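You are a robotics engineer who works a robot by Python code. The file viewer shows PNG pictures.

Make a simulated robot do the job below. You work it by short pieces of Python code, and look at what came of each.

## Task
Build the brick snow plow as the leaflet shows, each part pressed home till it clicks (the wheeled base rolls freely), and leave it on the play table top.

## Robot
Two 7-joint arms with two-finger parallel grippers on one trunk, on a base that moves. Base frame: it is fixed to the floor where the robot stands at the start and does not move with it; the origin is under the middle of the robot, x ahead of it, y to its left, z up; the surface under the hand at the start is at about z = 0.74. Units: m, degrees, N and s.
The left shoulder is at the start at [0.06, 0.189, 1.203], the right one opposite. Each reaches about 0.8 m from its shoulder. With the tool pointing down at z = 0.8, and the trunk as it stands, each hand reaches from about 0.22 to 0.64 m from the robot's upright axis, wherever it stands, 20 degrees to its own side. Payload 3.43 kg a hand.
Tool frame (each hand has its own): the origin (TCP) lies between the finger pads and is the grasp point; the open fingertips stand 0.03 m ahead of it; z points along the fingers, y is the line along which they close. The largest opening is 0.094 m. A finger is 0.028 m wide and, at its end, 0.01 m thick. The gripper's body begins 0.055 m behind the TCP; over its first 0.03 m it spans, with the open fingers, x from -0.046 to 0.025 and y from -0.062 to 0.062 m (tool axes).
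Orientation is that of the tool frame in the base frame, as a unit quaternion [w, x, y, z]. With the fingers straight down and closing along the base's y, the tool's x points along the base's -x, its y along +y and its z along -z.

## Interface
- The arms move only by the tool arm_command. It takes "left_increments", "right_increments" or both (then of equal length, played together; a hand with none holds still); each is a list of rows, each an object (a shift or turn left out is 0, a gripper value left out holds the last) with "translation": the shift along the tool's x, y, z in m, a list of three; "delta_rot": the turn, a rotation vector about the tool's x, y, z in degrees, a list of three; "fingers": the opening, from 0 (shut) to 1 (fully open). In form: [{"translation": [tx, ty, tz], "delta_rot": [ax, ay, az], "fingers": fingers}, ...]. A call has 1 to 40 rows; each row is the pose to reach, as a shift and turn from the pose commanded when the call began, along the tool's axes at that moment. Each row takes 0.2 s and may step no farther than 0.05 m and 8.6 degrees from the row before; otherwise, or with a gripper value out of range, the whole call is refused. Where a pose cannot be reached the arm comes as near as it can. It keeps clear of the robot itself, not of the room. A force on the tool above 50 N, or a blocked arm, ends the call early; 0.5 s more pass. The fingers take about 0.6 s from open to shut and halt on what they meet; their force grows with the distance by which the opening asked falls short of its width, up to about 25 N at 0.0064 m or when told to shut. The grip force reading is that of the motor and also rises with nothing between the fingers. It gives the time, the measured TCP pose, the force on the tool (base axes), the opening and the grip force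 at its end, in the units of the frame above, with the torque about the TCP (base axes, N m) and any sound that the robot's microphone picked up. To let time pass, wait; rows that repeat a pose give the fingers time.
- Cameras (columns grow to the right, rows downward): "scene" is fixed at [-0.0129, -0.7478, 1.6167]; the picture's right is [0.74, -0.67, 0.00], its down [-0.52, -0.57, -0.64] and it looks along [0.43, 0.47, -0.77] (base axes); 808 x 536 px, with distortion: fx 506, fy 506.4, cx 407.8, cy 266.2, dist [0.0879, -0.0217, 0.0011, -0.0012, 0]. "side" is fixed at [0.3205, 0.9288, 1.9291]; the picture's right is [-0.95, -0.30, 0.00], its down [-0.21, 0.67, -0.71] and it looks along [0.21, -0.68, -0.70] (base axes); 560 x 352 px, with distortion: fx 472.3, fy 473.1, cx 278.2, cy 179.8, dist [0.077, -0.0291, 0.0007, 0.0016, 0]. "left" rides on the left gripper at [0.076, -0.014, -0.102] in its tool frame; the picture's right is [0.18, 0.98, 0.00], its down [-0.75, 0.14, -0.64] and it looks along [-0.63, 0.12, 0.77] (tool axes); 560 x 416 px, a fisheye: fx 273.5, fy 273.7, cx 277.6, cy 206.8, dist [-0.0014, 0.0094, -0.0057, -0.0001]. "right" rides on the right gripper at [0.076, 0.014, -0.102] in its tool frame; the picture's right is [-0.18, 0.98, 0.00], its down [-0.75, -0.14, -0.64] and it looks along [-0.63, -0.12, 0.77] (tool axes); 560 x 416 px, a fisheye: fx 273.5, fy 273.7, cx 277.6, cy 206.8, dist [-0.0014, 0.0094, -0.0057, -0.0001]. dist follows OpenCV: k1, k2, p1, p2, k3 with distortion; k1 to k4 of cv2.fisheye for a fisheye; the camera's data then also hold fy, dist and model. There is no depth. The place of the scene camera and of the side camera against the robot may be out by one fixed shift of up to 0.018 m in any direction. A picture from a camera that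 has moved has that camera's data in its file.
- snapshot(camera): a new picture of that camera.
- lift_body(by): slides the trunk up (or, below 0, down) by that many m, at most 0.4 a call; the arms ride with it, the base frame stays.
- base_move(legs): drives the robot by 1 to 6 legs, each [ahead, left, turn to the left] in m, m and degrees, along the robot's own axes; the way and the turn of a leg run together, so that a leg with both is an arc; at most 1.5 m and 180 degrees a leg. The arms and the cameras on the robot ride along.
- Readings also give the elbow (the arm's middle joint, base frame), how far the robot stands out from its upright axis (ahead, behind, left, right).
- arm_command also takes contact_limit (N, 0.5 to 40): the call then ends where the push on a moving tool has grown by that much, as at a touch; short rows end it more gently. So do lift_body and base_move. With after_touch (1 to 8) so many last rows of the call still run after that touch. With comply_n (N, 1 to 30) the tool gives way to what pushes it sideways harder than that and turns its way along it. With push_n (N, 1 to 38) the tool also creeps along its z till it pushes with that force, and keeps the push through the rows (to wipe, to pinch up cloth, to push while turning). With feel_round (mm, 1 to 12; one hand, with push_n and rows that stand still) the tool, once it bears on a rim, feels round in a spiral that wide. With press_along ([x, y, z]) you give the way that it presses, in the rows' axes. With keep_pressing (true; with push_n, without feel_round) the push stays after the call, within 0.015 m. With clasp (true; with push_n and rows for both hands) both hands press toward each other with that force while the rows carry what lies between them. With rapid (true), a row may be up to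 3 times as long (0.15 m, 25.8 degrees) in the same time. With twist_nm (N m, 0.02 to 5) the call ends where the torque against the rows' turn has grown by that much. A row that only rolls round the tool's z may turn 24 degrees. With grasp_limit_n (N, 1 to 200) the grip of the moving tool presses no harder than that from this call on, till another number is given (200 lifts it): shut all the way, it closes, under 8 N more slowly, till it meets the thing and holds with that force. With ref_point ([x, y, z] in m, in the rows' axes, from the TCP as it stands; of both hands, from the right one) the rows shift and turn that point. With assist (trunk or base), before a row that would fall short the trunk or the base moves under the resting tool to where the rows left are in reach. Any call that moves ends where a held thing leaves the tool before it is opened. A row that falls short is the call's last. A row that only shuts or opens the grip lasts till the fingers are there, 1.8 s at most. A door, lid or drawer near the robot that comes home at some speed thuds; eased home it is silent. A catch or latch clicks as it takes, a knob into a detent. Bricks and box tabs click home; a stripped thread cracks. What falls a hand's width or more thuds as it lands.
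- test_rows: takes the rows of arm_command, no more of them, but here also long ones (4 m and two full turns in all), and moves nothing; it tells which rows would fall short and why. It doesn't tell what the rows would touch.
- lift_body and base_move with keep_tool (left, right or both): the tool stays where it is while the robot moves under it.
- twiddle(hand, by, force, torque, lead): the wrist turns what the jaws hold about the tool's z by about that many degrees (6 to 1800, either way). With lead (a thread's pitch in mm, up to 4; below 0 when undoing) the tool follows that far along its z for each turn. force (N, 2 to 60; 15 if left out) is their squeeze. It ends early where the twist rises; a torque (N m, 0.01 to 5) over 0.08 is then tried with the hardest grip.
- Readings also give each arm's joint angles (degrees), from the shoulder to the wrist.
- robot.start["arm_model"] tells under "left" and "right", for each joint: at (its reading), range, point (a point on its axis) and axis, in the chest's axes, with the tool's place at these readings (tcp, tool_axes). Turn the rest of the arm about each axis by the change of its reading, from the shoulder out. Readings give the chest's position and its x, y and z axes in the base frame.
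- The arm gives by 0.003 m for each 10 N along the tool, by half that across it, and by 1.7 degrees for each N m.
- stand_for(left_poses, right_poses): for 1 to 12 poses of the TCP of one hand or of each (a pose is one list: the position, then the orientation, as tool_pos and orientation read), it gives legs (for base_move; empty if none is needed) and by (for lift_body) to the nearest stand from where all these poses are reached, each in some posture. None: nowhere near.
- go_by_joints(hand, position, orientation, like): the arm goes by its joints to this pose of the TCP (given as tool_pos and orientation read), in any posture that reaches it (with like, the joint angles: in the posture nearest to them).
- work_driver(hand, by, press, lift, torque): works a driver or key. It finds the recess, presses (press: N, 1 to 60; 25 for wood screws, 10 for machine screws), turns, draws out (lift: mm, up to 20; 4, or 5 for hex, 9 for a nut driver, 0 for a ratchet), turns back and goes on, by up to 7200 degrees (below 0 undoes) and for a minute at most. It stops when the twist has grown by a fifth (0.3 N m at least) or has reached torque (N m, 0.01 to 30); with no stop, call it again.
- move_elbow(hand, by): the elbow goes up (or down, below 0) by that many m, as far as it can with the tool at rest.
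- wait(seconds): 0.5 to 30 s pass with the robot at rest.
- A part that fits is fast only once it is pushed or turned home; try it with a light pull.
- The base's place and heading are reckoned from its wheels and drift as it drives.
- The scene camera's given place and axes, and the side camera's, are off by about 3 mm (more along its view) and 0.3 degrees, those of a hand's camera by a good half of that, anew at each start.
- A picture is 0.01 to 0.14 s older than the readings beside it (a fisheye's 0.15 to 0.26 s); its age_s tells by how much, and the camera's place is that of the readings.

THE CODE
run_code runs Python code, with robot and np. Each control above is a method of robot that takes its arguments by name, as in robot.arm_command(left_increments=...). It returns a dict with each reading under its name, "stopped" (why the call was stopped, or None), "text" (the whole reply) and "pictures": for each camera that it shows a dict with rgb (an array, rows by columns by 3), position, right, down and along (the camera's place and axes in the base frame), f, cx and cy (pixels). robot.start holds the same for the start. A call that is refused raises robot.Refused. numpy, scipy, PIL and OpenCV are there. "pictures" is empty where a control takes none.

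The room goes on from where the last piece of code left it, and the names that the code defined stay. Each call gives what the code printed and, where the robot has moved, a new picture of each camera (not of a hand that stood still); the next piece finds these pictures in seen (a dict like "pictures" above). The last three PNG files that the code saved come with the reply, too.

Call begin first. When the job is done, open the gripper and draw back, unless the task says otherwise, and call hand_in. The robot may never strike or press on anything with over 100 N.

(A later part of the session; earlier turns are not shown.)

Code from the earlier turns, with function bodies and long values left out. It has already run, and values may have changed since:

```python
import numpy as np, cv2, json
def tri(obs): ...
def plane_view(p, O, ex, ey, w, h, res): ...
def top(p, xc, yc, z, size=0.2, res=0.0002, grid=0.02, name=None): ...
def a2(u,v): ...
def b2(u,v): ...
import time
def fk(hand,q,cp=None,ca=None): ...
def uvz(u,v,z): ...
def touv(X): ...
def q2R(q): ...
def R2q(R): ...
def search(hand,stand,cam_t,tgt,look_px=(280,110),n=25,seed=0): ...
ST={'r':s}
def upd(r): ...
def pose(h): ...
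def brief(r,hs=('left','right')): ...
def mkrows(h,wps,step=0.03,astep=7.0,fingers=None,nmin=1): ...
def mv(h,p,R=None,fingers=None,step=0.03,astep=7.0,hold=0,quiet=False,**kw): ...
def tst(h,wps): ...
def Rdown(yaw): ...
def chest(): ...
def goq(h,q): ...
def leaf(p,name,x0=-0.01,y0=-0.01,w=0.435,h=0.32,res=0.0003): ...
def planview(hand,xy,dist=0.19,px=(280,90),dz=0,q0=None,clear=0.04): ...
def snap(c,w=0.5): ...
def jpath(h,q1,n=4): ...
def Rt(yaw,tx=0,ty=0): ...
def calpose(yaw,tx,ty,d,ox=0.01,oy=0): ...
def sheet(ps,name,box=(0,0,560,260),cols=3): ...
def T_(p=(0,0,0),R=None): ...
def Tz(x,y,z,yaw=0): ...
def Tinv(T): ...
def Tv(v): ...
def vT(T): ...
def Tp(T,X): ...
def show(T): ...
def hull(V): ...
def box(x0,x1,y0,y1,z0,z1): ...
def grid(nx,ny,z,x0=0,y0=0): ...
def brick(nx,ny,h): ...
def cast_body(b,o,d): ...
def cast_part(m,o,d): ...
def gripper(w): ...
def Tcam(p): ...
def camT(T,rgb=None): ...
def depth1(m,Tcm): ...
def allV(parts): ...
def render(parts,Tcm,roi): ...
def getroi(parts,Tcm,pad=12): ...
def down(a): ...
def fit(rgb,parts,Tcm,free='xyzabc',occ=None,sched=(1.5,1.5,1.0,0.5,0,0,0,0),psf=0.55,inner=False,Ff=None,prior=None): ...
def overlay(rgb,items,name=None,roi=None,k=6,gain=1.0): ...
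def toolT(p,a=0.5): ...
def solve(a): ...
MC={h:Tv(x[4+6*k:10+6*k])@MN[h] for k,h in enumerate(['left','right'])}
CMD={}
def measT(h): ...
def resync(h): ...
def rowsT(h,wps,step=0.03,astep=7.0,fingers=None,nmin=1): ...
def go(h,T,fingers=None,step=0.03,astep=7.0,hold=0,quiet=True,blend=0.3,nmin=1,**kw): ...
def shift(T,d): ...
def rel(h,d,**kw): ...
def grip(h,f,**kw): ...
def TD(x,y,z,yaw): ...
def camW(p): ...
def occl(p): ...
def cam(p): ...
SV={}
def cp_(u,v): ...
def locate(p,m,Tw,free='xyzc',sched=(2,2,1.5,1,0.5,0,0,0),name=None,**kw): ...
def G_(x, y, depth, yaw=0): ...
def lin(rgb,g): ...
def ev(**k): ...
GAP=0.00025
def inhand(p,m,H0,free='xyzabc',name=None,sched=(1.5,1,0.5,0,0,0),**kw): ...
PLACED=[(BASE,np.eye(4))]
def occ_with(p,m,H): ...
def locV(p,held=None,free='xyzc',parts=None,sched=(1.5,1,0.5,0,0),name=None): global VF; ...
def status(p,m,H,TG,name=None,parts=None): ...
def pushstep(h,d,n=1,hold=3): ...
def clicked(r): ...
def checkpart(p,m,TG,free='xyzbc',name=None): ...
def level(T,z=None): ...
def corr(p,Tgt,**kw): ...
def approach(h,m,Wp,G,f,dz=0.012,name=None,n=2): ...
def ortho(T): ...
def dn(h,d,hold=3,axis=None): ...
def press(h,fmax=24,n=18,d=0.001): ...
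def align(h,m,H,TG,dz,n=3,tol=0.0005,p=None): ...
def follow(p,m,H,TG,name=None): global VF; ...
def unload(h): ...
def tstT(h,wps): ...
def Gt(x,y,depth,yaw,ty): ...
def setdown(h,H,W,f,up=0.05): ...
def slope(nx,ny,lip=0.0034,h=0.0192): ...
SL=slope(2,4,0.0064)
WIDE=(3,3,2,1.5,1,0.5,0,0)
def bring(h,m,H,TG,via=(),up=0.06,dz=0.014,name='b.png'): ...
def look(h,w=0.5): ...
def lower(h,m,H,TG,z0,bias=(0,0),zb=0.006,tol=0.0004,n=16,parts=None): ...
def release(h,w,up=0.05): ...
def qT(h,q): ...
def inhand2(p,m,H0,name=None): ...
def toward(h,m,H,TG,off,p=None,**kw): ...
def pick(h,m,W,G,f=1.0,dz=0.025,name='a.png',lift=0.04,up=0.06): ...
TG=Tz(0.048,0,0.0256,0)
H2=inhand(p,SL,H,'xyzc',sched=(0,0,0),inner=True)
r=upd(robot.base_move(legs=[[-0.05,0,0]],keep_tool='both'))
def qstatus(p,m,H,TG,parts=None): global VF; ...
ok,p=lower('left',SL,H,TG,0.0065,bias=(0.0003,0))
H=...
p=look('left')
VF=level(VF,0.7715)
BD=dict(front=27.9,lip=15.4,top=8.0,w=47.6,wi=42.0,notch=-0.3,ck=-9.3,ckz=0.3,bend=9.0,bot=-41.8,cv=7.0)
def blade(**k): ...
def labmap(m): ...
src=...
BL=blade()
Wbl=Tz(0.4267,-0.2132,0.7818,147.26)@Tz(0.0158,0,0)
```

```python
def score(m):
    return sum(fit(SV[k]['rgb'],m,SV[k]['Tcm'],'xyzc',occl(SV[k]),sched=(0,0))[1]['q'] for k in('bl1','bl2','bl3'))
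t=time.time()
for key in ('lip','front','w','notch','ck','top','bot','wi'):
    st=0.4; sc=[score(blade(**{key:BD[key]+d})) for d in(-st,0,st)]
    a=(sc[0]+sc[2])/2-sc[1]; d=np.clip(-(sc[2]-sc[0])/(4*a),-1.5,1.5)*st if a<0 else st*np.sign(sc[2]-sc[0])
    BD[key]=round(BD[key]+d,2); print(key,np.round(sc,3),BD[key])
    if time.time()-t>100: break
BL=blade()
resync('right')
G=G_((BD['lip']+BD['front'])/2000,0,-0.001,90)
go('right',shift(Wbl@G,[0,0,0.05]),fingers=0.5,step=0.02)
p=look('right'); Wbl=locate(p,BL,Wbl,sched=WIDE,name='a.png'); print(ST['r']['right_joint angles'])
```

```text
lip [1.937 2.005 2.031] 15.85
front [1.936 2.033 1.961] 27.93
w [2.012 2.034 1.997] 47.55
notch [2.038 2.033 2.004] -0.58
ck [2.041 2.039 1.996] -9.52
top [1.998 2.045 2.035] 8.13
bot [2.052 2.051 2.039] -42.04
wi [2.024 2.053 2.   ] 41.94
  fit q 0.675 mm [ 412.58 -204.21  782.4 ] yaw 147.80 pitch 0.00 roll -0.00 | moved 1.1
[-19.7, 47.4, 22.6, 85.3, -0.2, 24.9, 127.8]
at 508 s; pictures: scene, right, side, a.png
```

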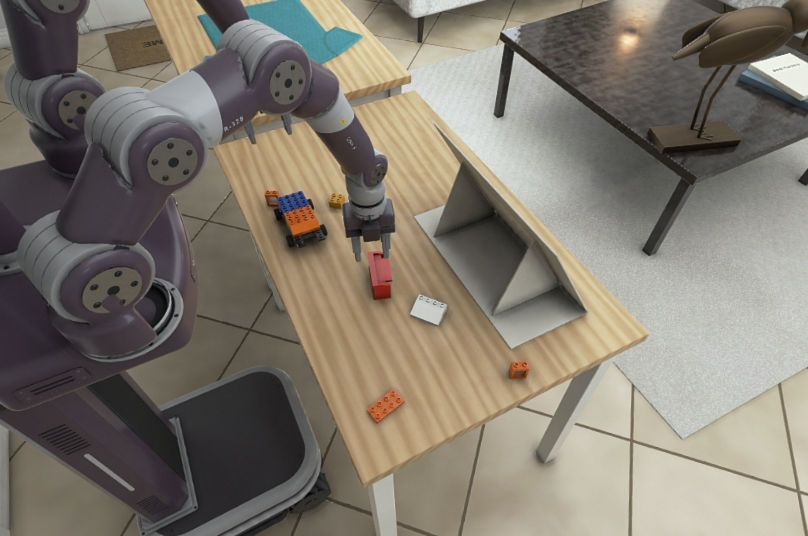

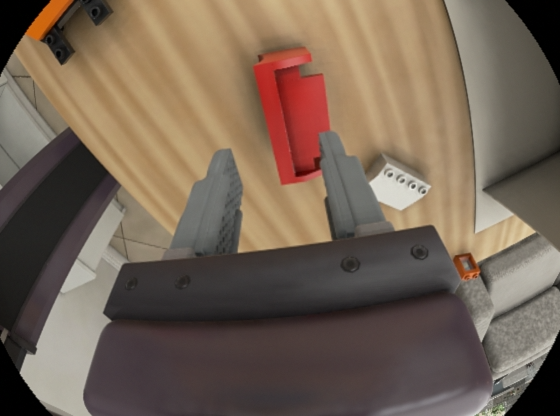

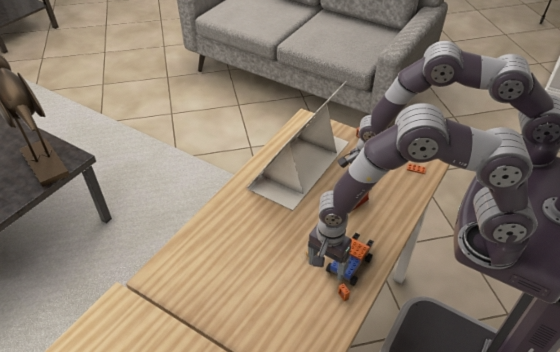

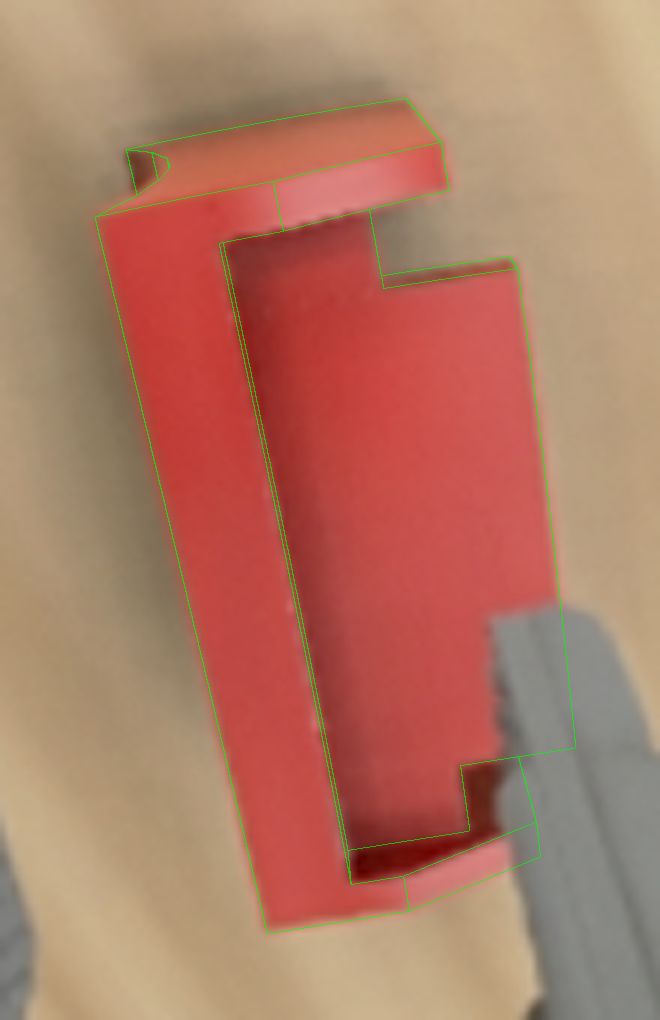

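```python
G=G_((BD['lip']+BD['front'])/2000,0,-0.002,90)
p,Wbl=approach('right',BL,Wbl,G,0.26,dz=0.015,n=2)
grip('right',0.17,hold=2)
for i in range(5):
    r=dn('right',0.0007)
    if r['right_contact_force'][2]>1.5: break
p=look('right'); Wbl=locate(p,BL,Wbl); H0=Tinv(toolT(p))@Wbl; print(show(Tinv(Wbl@G)@toolT(p)))
grip('right',0,quiet=False)
rel('right',[0,0,0.03],step=0.008,quiet=False)
p=look('right'); H=inhand(p,BL,H0,'xyzabc',sched=(2,2,1.5,1,1,0.5,0,0,0),name='a.png')
```

```text
fit q 0.51 mm [ 413.73 -203.78  782.47] yaw 147.82 pitch 0.00 roll -0.00 | moved 1.2
  corr (tool) mm [ 0.95  0.96 13.35] deg [-0.  -0.  -0.1]
  fit q 0.479 mm [ 413.15 -203.66  781.74] yaw 147.73 pitch 0.00 roll -0.00 | moved 0.9
  tool vs. grasp mm [ 1.42  0.59 -0.7 ] yaw 0.02 pitch 0.19 roll 0.07 TCP [ 0.3959 -0.1911  0.8144]
  corr (tool) mm [-1.43 -0.59  0.7 ] deg [-0.   -0.   -0.02]
  fit q 0.492 mm [ 413.14 -203.5   782.12] yaw 147.69 pitch 0.00 roll -0.00 | moved 0.4
  tool vs. grasp mm [-0.43 -0.27  0.27] yaw -0.01 pitch 0.14 roll 0.05 TCP [ 0.3942 -0.192   0.8139]
   z [0.3942, -0.1923, 0.8143] F [-0.3, 0.4, 0.4] T [0.03, -0.02, 0.0] w 0.0158  
   z [0.3944, -0.1914, 0.8131] F [0.1, -0.9, 1.3] T [0.0, 0.01, 0.03] w 0.0158  
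   z [0.3941, -0.191, 0.8127] F [0.7, 0.3, 2.1] T [0.0, -0.01, 0.0] w 0.0159  
  fit q 0.505 mm [ 412.73 -202.45  782.5 ] yaw 147.67 pitch -0.00 roll -0.00 | moved 1.2
mm [-0.13  0.23  1.84] yaw -0.51 pitch 0.09 roll 0.01
t 516.0 stopped None
  right [0.3944, -0.191, 0.8133] [0.001, 0.874, 0.486, 0.0] F [0.5, 0.5, 5.0] T [-0.12, -0.06, 0.0] w 0.011 g 24.8
  > right joints allow a turn about the tool's z of: [40.0, -300.0]
t 517.2 stopped None
  right [0.395, -0.1919, 0.8434] [0.0, 0.874, 0.486, 0.0] F [0.5, 0.2, 0.3] T [0.01, 0.01, 0.01] w 0.011 g 25.3
  > right joints allow a turn about the tool's z of: [40.0, -300.0]
  inhand q 0.621 change (part axes): mm [-0.18 -0.21 -0.23] yaw 0.35 pitch -1.39 roll -0.35
at 518 s; pictures: scene, right, side, a.png
```

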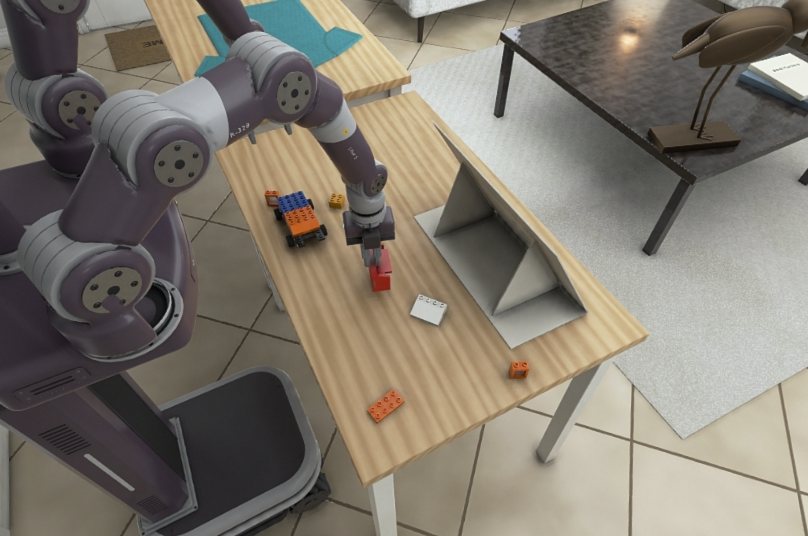

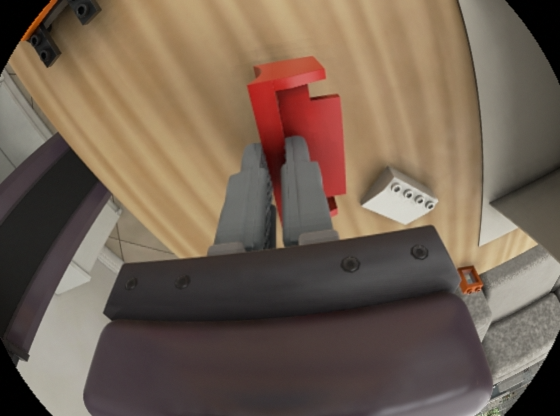

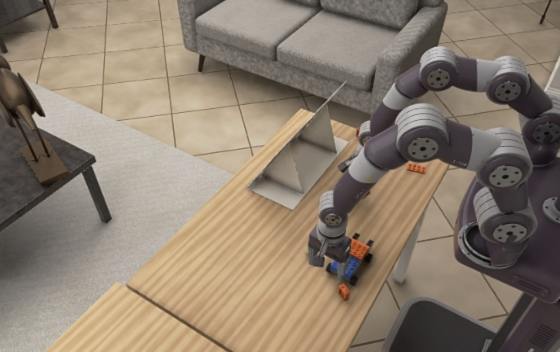

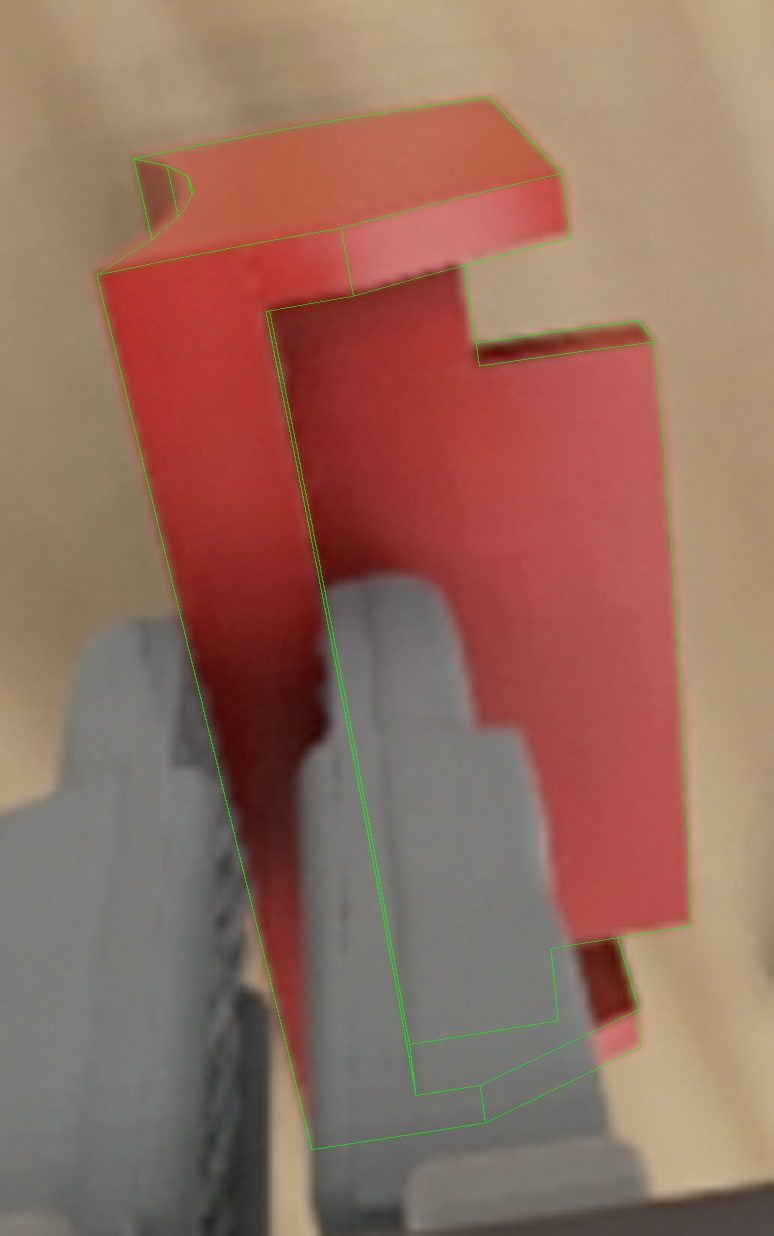

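```python
Hb=H.copy(); TGb=Tz(0.080,0,0.0128,0)
resync('left')
Th=VF@G_(-0.040,0,-0.0232)
go('left',shift(Th,[0,0,0.04]),fingers=1.0,step=0.02)
p=look('left'); locV(p,sched=WIDE); Th=VF@G_(-0.040,0,-0.0232)
corr(p,shift(Th,[0,0,0.012]),fingers=0,hold=3)
p=look('left'); locV(p,sched=WIDE); Th=VF@G_(-0.040,0,-0.0232)
corr(p,shift(Th,[0,0,0.002]))
r=upd(robot.arm_command(left_increments=[{'translation':[0,0,0]}]*8,push_n=14,keep_pressing=True)); brief(r,['left']); resync('left'); print(r['left_joint angles'])
p=look('left'); locV(p,name='a.png'); print(p['Fz'])
Tb=VF@TGb@Tinv(Hb)
tstT('right',[shift(CMD['right'],[0,0,0.04]),shift(Tb,[-0.008,-0.03,0.06]),shift(Tb,[0,0,0.03]),Tb]);
```

```text
OFF left [-4.8 -1.  -2. ] [ 0.1 -0.1 -0.3]
t 519.4 stopped None
  left [0.3819, 0.0933, 0.8667] [0.0, 0.798, 0.602, -0.001] F [0.8, -0.3, 0.5] T [-0.02, 0.04, 0.0] w 0.0938 g 0.0
  > left joints allow a turn about the tool's z of: [70.0, -270.0]
  vehicle q 0.781 mm [373.76  59.86 771.95] yaw -106.22 pitch -0.00 roll 0.00 | change mm [-0.8   0.55  0.45] yaw 0.00 pitch -0.00 roll 0.00
  corr (tool) mm [ 5.99  1.16 29.62] deg [-0.    0.    0.35]
OFF left [-3.9  1.1  0.4] [ 0.1 -0.2  0.1]
t 521.6 stopped None
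  left [0.3869, 0.099, 0.8347] [0.0, 0.802, 0.597, -0.002] F [0.2, -0.4, 0.4] T [-0.02, 0.01, -0.02] w 0.0 g 19.6
  > left joints allow a turn about the tool's z of: [70.0, -270.0]
  vehicle q 0.691 mm [373.24  60.29 771.97] yaw -106.21 pitch 0.00 roll -0.00 | change mm [-0.27 -0.62  0.03] yaw 0.01 pitch 0.00 roll -0.00
  corr (tool) mm [-1.76 -2.05  8.02] deg [-0.    0.   -0.46]
t 524.7 stopped None
  left [0.3832, 0.0977, 0.8259] [-0.001, 0.799, 0.601, -0.001] F [-2.7, 1.3, 14.5] T [0.05, 0.02, 0.05] w 0.0 g 19.8
  > left joints allow a turn about the tool's z of: [70.0, -360.0]
[7.8, 32.2, 49.2, 91.2, 0.2, 7.6, -99.4]
  vehicle q 0.703 mm [372.68  59.27 772.65] yaw -106.31 pitch -0.00 roll -0.00 | change mm [ 1.14 -0.25  0.68] yaw -0.10 pitch -0.00 roll 0.00
15.0
every row is in reach
at 525 s; pictures: scene, left, side, a.png
```

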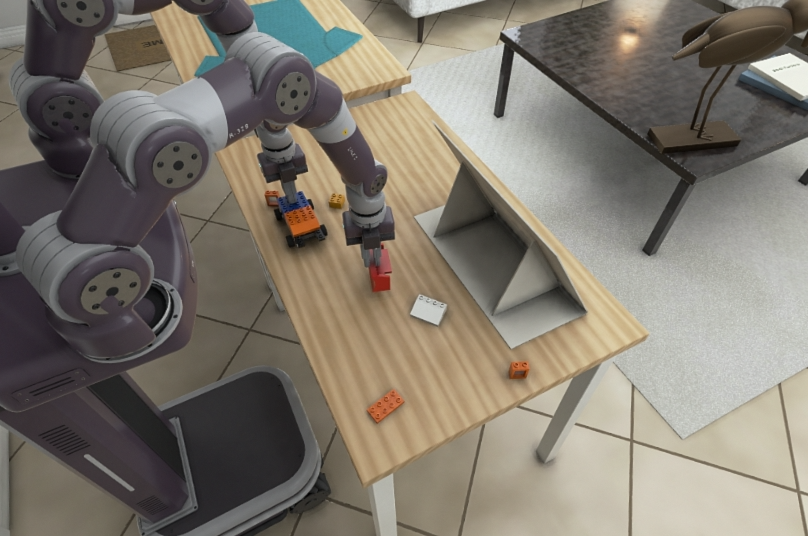

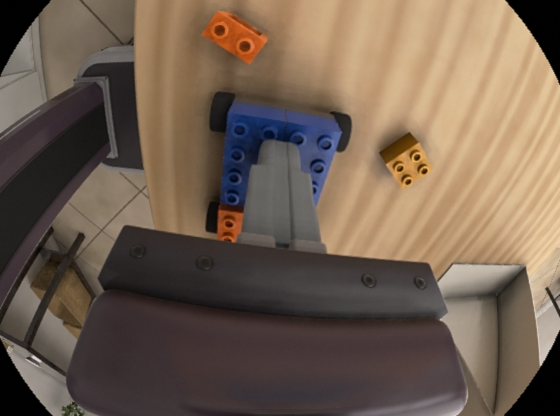

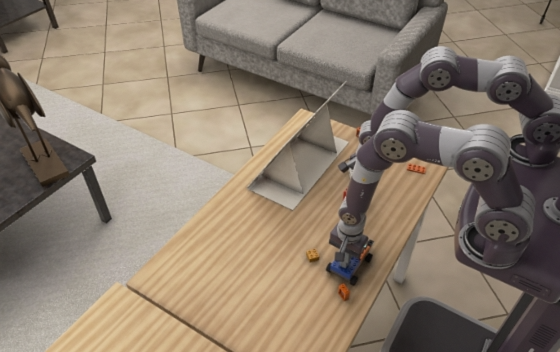

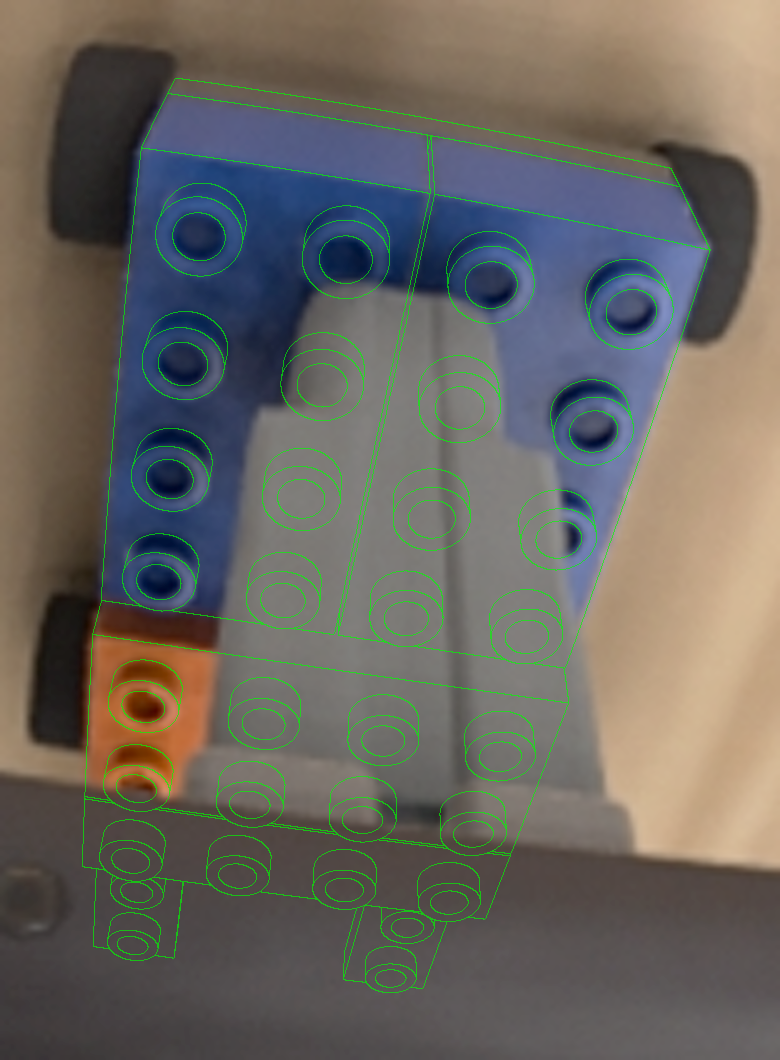

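```python
OTHER={'T':toolT(p),'w':0.0}
def occ_with(p,m,H):
    o=np.minimum(occl(p),depth1(m,Tinv(MC[p['hand']])@H))
    if OTHER.get('T') is not None: o=np.minimum(o,depth1(gripper(OTHER['w']),Tinv(camW(p))@OTHER['T']))
    return o
H=Hb; TG=TGb
Tb=VF@TG@Tinv(H)
go('right',shift(CMD['right'],[0,0,0.035]),step=0.015)
go('right',VF@T_((0.03,0,0.062))@TG@Tinv(H),step=0.015,astep=5,quiet=False)
go('right',VF@T_((0.008,0,0.030))@TG@Tinv(H),step=0.008,contact_limit=5)
print(ST['r']['left_contact_force'],ST['r']['right_joint angles'])
p=look('right'); H=inhand(p,BL,H,'xyzabc',sched=(1,0.5,0,0,0)); locV(p,(BL,H),sched=WIDE); status(p,BL,H,TG,'a.png');
```

```text
t 531.2 stopped None
  right [0.3348, -0.0683, 0.8773] [0.003, 0.14, 0.99, 0.011] F [0.6, 1.0, -0.4] T [-0.03, 0.0, 0.03] w 0.011 g 24.4
  > right joints allow a turn about the tool's z of: [130.0, -210.0]
[-1.4, 0.8, 14.2] [-40.7, 47.0, 26.7, 85.4, 2.7, 19.9, 39.6]
  inhand q 0.091 change (part axes): mm [ 0.08 -0.27  0.22] yaw -0.08 pitch -0.68 roll 0.05
  vehicle q 0.82 mm [373.58  59.29 772.29] yaw -106.27 pitch -0.00 roll -0.00 | change mm [-0.27  0.86 -0.36] yaw 0.04 pitch 0.00 roll 0.00
  vehicle q 0.822 mm [373.59  59.29 772.28] yaw -106.27 pitch -0.00 roll -0.00 | change mm [-0.01  0.01 -0.01] yaw -0.00 pitch 0.00 roll 0.00
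  part rel. target mm [ 8.07 -1.62 29.85] yaw -0.24 pitch -0.72 roll -0.06
at 534 s; pictures: scene, right, side, a.png
```

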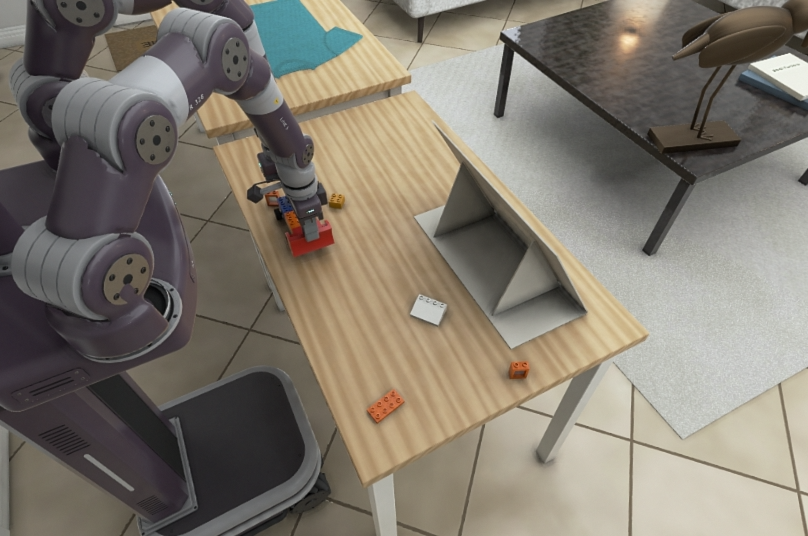

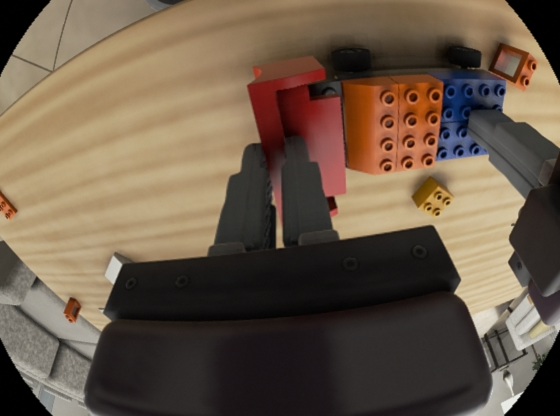

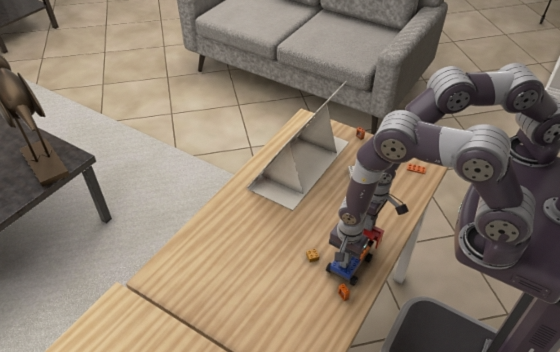

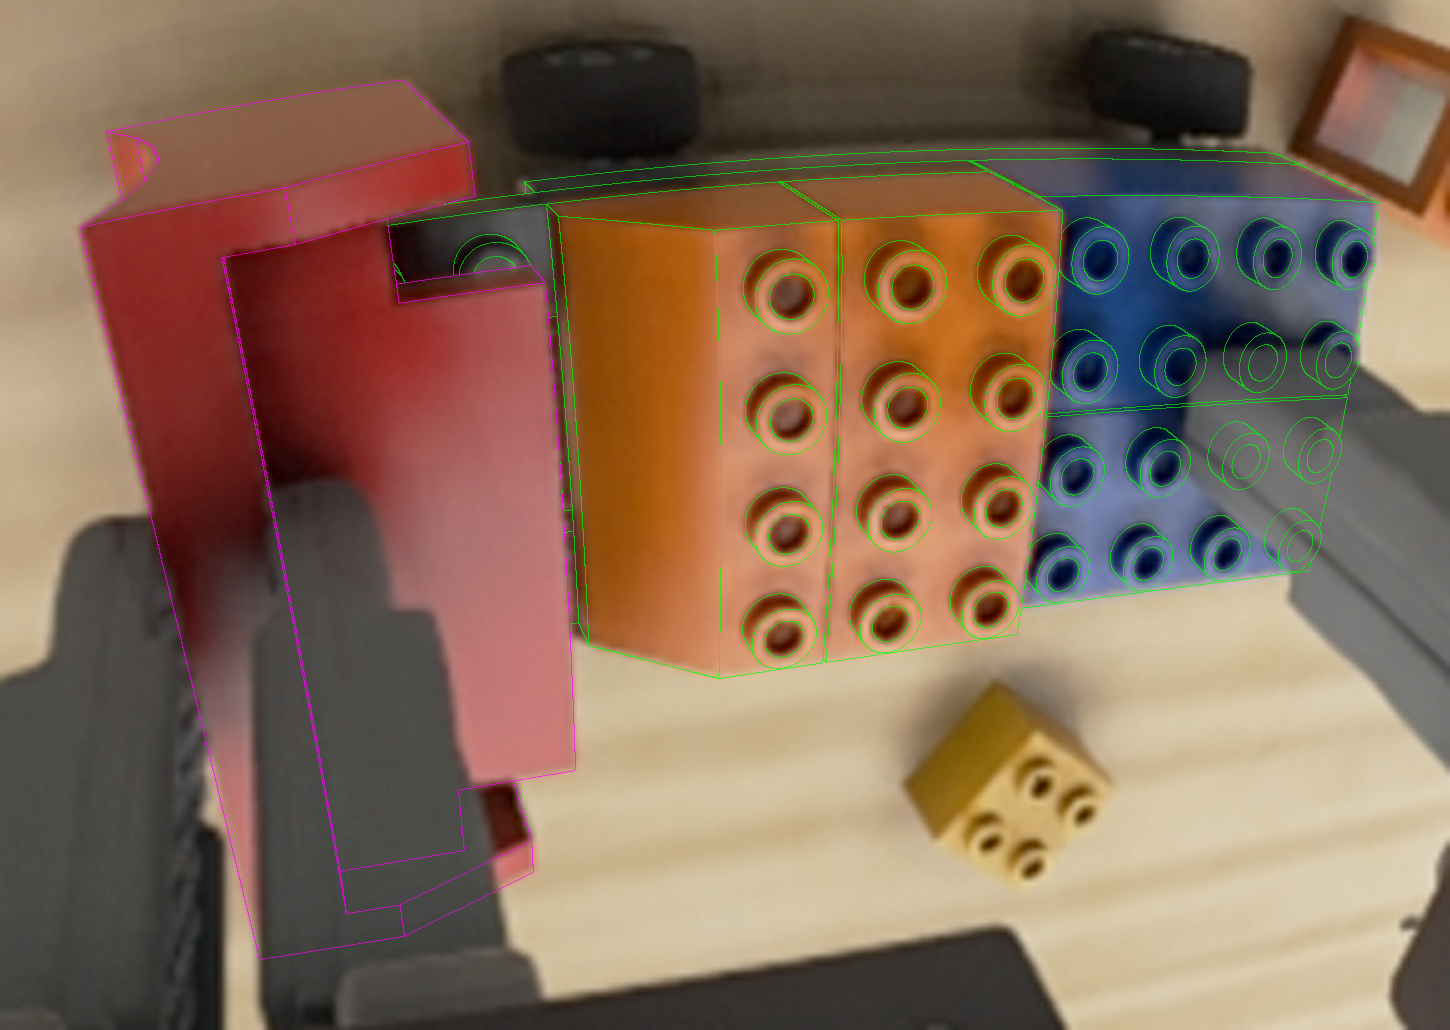

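```python
H=Hb
toward('right',BL,H,TG,(0.002,0,0.012),p=p,step=0.003,contact_limit=5)
ok,p=lower('right',BL,H,TG,0.0075,bias=(0.0002,0),tol=0.00045)
print(ok,ST['r']['left_contact_force']); status(p,BL,H,TG,'a.png')
if ok:
    print('click',press('right',fmax=17)); print(ST['r']['left_contact_force'])
    p=look('right'); H2=inhand(p,BL,H,'xyzabc',sched=(1,0.5,0,0,0)); status(p,BL,H2,TG,'b.png')
```

```text
corr (tool) mm [-1.31  5.56 17.79] deg [-0.   -0.   -0.17]
  q 0.82 err(veh) mm [ 2.47  0.45 11.67] yaw -0.15 tilt -0.14 -0.03 Fz -0.3
  q 0.82 err(veh) mm [0.78 0.1  8.28] yaw -0.16 tilt -0.12 -0.07 Fz -0.6
  q 0.82 err(veh) mm [0.8  0.07 8.27] yaw -0.15 tilt -0.12 -0.08 Fz -0.3
  q 0.82 err(veh) mm [-0.11 -0.43  8.64] yaw -0.14 tilt -0.12 -0.07 Fz -0.2
  q 0.81 err(veh) mm [0.44 0.98 7.26] yaw -0.14 tilt -0.10 -0.03 Fz -1.1
  q 0.81 err(veh) mm [0.42 0.99 7.26] yaw -0.14 tilt -0.10 -0.03 Fz 0.4
  q 0.82 err(veh) mm [ 0.54 -0.03  7.77] yaw -0.12 tilt -0.12 -0.07 Fz -0.2
  q 0.82 err(veh) mm [0.6  0.3  6.58] yaw -0.13 tilt -0.12 -0.04 Fz -0.4
  q 0.81 err(veh) mm [ 0.28 -0.33  4.74] yaw -0.13 tilt -0.10 -0.05 Fz 0.8
  q 0.82 err(veh) mm [0.01 0.04 3.39] yaw -0.16 tilt -0.16 0.09 Fz 1.3
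  q 0.81 err(veh) mm [-0.03  0.09  2.96] yaw -0.11 tilt -0.10 0.29 Fz 5.7
True [-0.4, 0.4, 14.7]
  vehicle q 0.822 mm [374.01  60.01 772.82] yaw -106.29 pitch -0.00 roll -0.00 | change mm [-0.02  0.04 -0.01] yaw -0.00 pitch 0.00 roll -0.00
  part rel. target mm [-0.01  0.06  2.98] yaw -0.11 pitch 0.29 roll -0.10
   z [0.3456, -0.0374, 0.8181] F [1.2, -2.2, 8.4] T [0.11, -0.1, -0.06] w 0.011  
   z [0.3456, -0.0374, 0.8181] F [0.5, -1.3, 8.0] T [0.13, -0.08, -0.07] w 0.011  
   z [0.3446, -0.0395, 0.8158] F [-0.5, -0.5, 8.3] T [0.18, -0.02, -0.03] w 0.011  
   z [0.3448, -0.0392, 0.8154] F [-1.5, -1.8, 9.4] T [0.12, -0.04, -0.07] w 0.011  
   z [0.3449, -0.0392, 0.8157] F [-0.8, -1.1, 8.9] T [0.18, -0.03, -0.03] w 0.011  
   z [0.345, -0.0391, 0.8142] F [0.7, -1.2, 10.1] T [0.09, -0.01, 0.0] w 0.011  
   z [0.3451, -0.0392, 0.8141] F [-0.3, -0.7, 12.9] T [0.08, 0.06, -0.01] w 0.011 ['heard: click'] 
click True
[0.3, 1.7, 13.5]
  inhand q 0.172 change (part axes): mm [-0.44 -0.9   2.58] yaw 0.40 pitch -0.07 roll 0.70
  vehicle q 0.705 mm [374.03  59.16 771.41] yaw -106.38 pitch -0.00 roll -0.00 | change mm [ 0.81  0.26 -1.41] yaw -0.09 pitch 0.00 roll -0.00
  part rel. target mm [-0.11 -1.05  2.58] yaw 0.24 pitch 0.10 roll 0.66
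at 556 s; pictures: scene, right, side, a.png, b.png
```

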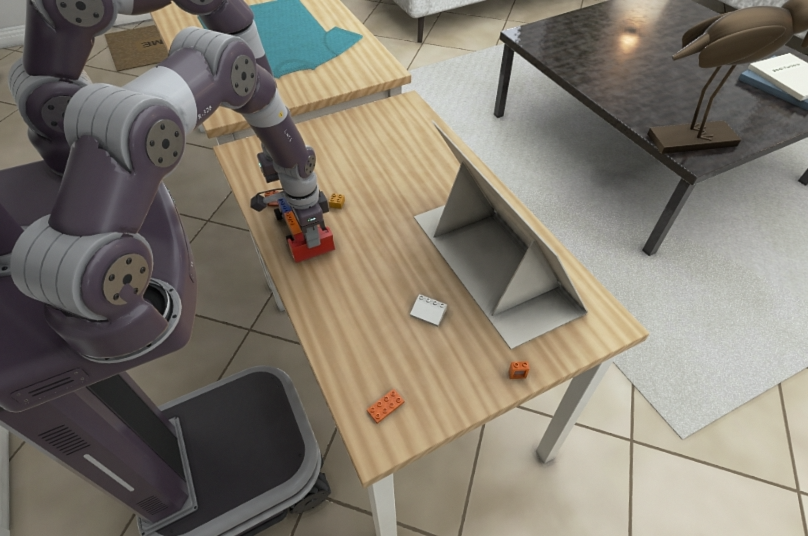

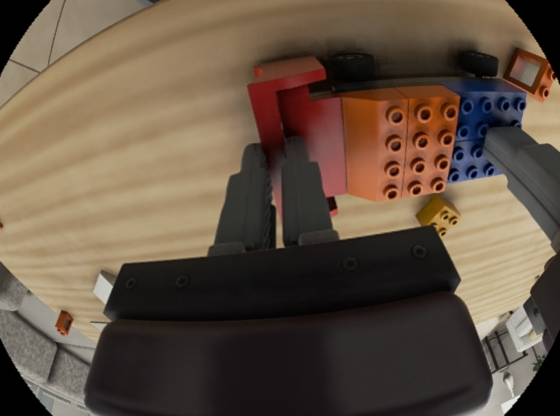

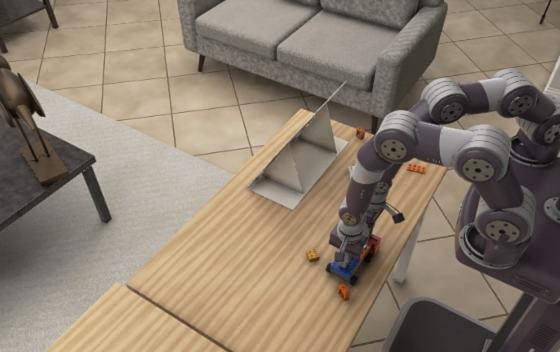

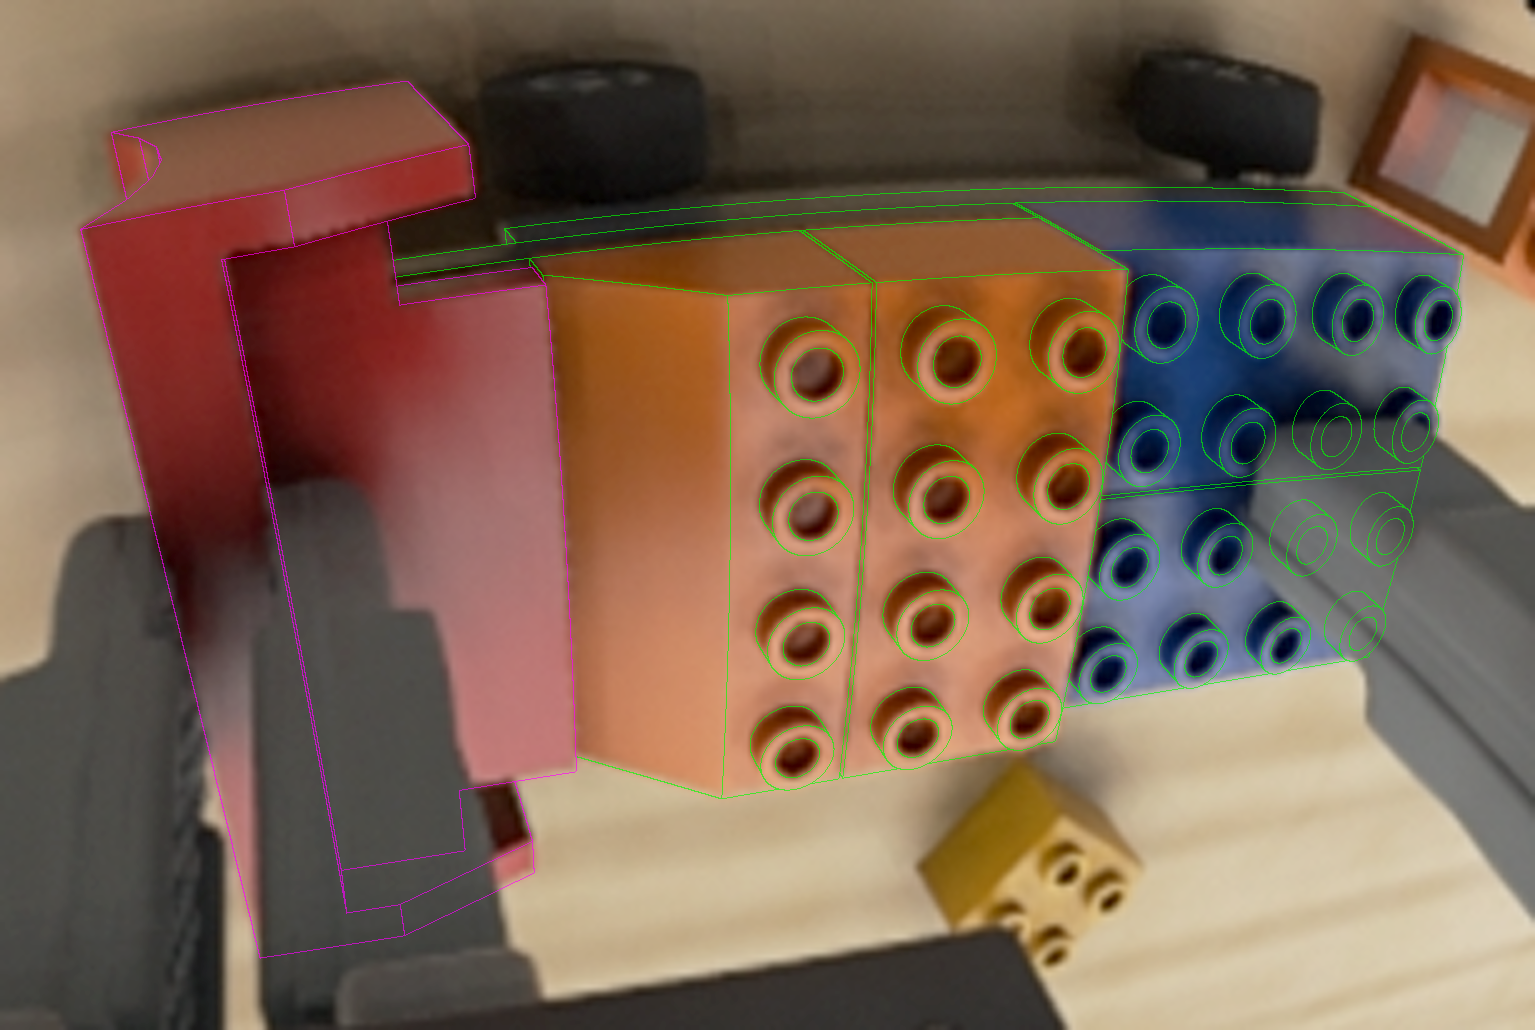

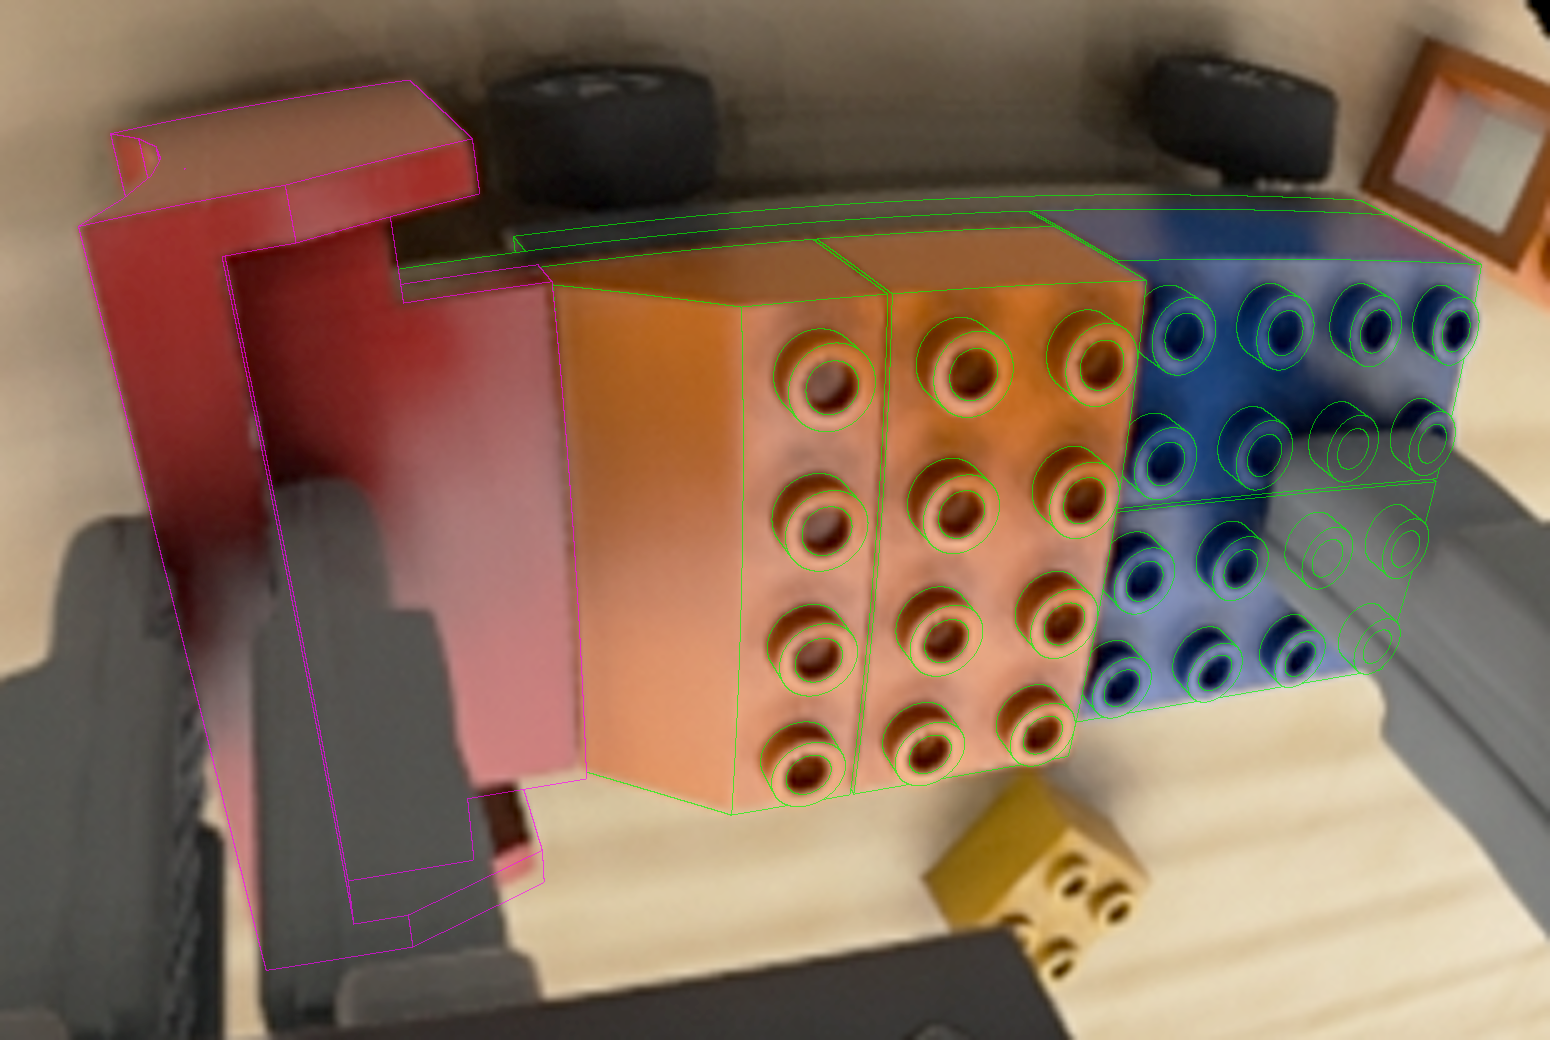

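```python
status(p,BL,Hb,TG)
release('right',0.012)
PLACED.append((BL,TG))
grip('right',1.0)
resync('left'); rel('left',[0,0,0.012],step=0.002); rel('left',[0,0,0.05],step=0.015); print(ST['r']['left_contact_force'])
OTHER['T']=None
go('left',TD(0.44,0.27,0.95,-60),fingers=1)
go('right',VF@G_(0.04,0,-0.07,90))
p=look('right'); locV(p,sched=WIDE,name='a.png'); locV(p,free='xyzabc',sched=(0,0,0))
VF=level(VF,0.772)
go('right',[shift(CMD['right'],[0,0,0.03]),TD(0.41,-0.32,0.87,20)])
p=look('right'); top(cam(p),0.425,-0.33,0.759,(0.14,0.14),0.0002,0.02,'b.png');
```

```text
vehicle q 0.819 mm [373.83  59.   771.57] yaw -106.35 pitch -0.00 roll -0.00 | change mm [ 0.22 -0.15  0.16] yaw 0.03 pitch 0.00 roll 0.00
  part rel. target mm [ 0.11 -0.04 -0.16] yaw -0.19 pitch 0.17 roll -0.04
   z [0.3447, -0.0394, 0.8143] F [1.6, -0.1, -1.8] T [-0.01, -0.1, -0.11] w 0.011  
unloaded -0.3
OFF left [-1.9 -0.2  4.5] [ 0.2 -0.  -0.3]
t 563.5 stopped None
  left [0.3834, 0.0971, 0.8325] [-0.001, 0.8, 0.6, -0.003] F [0.3, 0.2, -0.2] T [-0.03, 0.0, -0.02] w 0.0 g 19.6
  > left joints allow a turn about the tool's z of: [70.0, -270.0]
OFF left [-0.5 -1.   4.6] [-0.1  0.1 -0.3]
t 564.7 stopped None
  left [0.3831, 0.0987, 0.8824] [0.0, 0.8, 0.6, -0.001] F [-0.1, 0.0, -0.3] T [0.02, -0.01, 0.01] w 0.0 g 19.2
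  > left joints allow a turn about the tool's z of: [70.0, -270.0]
[-0.1, 0.0, -0.3]
OFF left [-1.7 -1.8  5.8] [-0.3 -0.2 -0.4]
t 566.8 stopped None
  left [0.4393, 0.2676, 0.9442] [0.003, 0.497, 0.868, 0.001] F [0.1, -0.2, 0.0] T [0.02, -0.01, -0.01] w 0.0939 g 0.1
  > left joints allow a turn about the tool's z of: [90.0, -250.0]
  vehicle q 0.795 mm [373.56  60.08 771.74] yaw -106.50 pitch -0.00 roll -0.00 | change mm [-0.96 -0.56  0.17] yaw -0.15 pitch 0.00 roll -0.00
  vehicle q 0.796 mm [373.48  60.1  771.78] yaw -106.49 pitch 0.02 roll -0.18 | change mm [ 0.   -0.08  0.04] yaw 0.02 pitch 0.02 roll -0.18
at 572 s; pictures: scene, right, left, side, a.png, b.png
```

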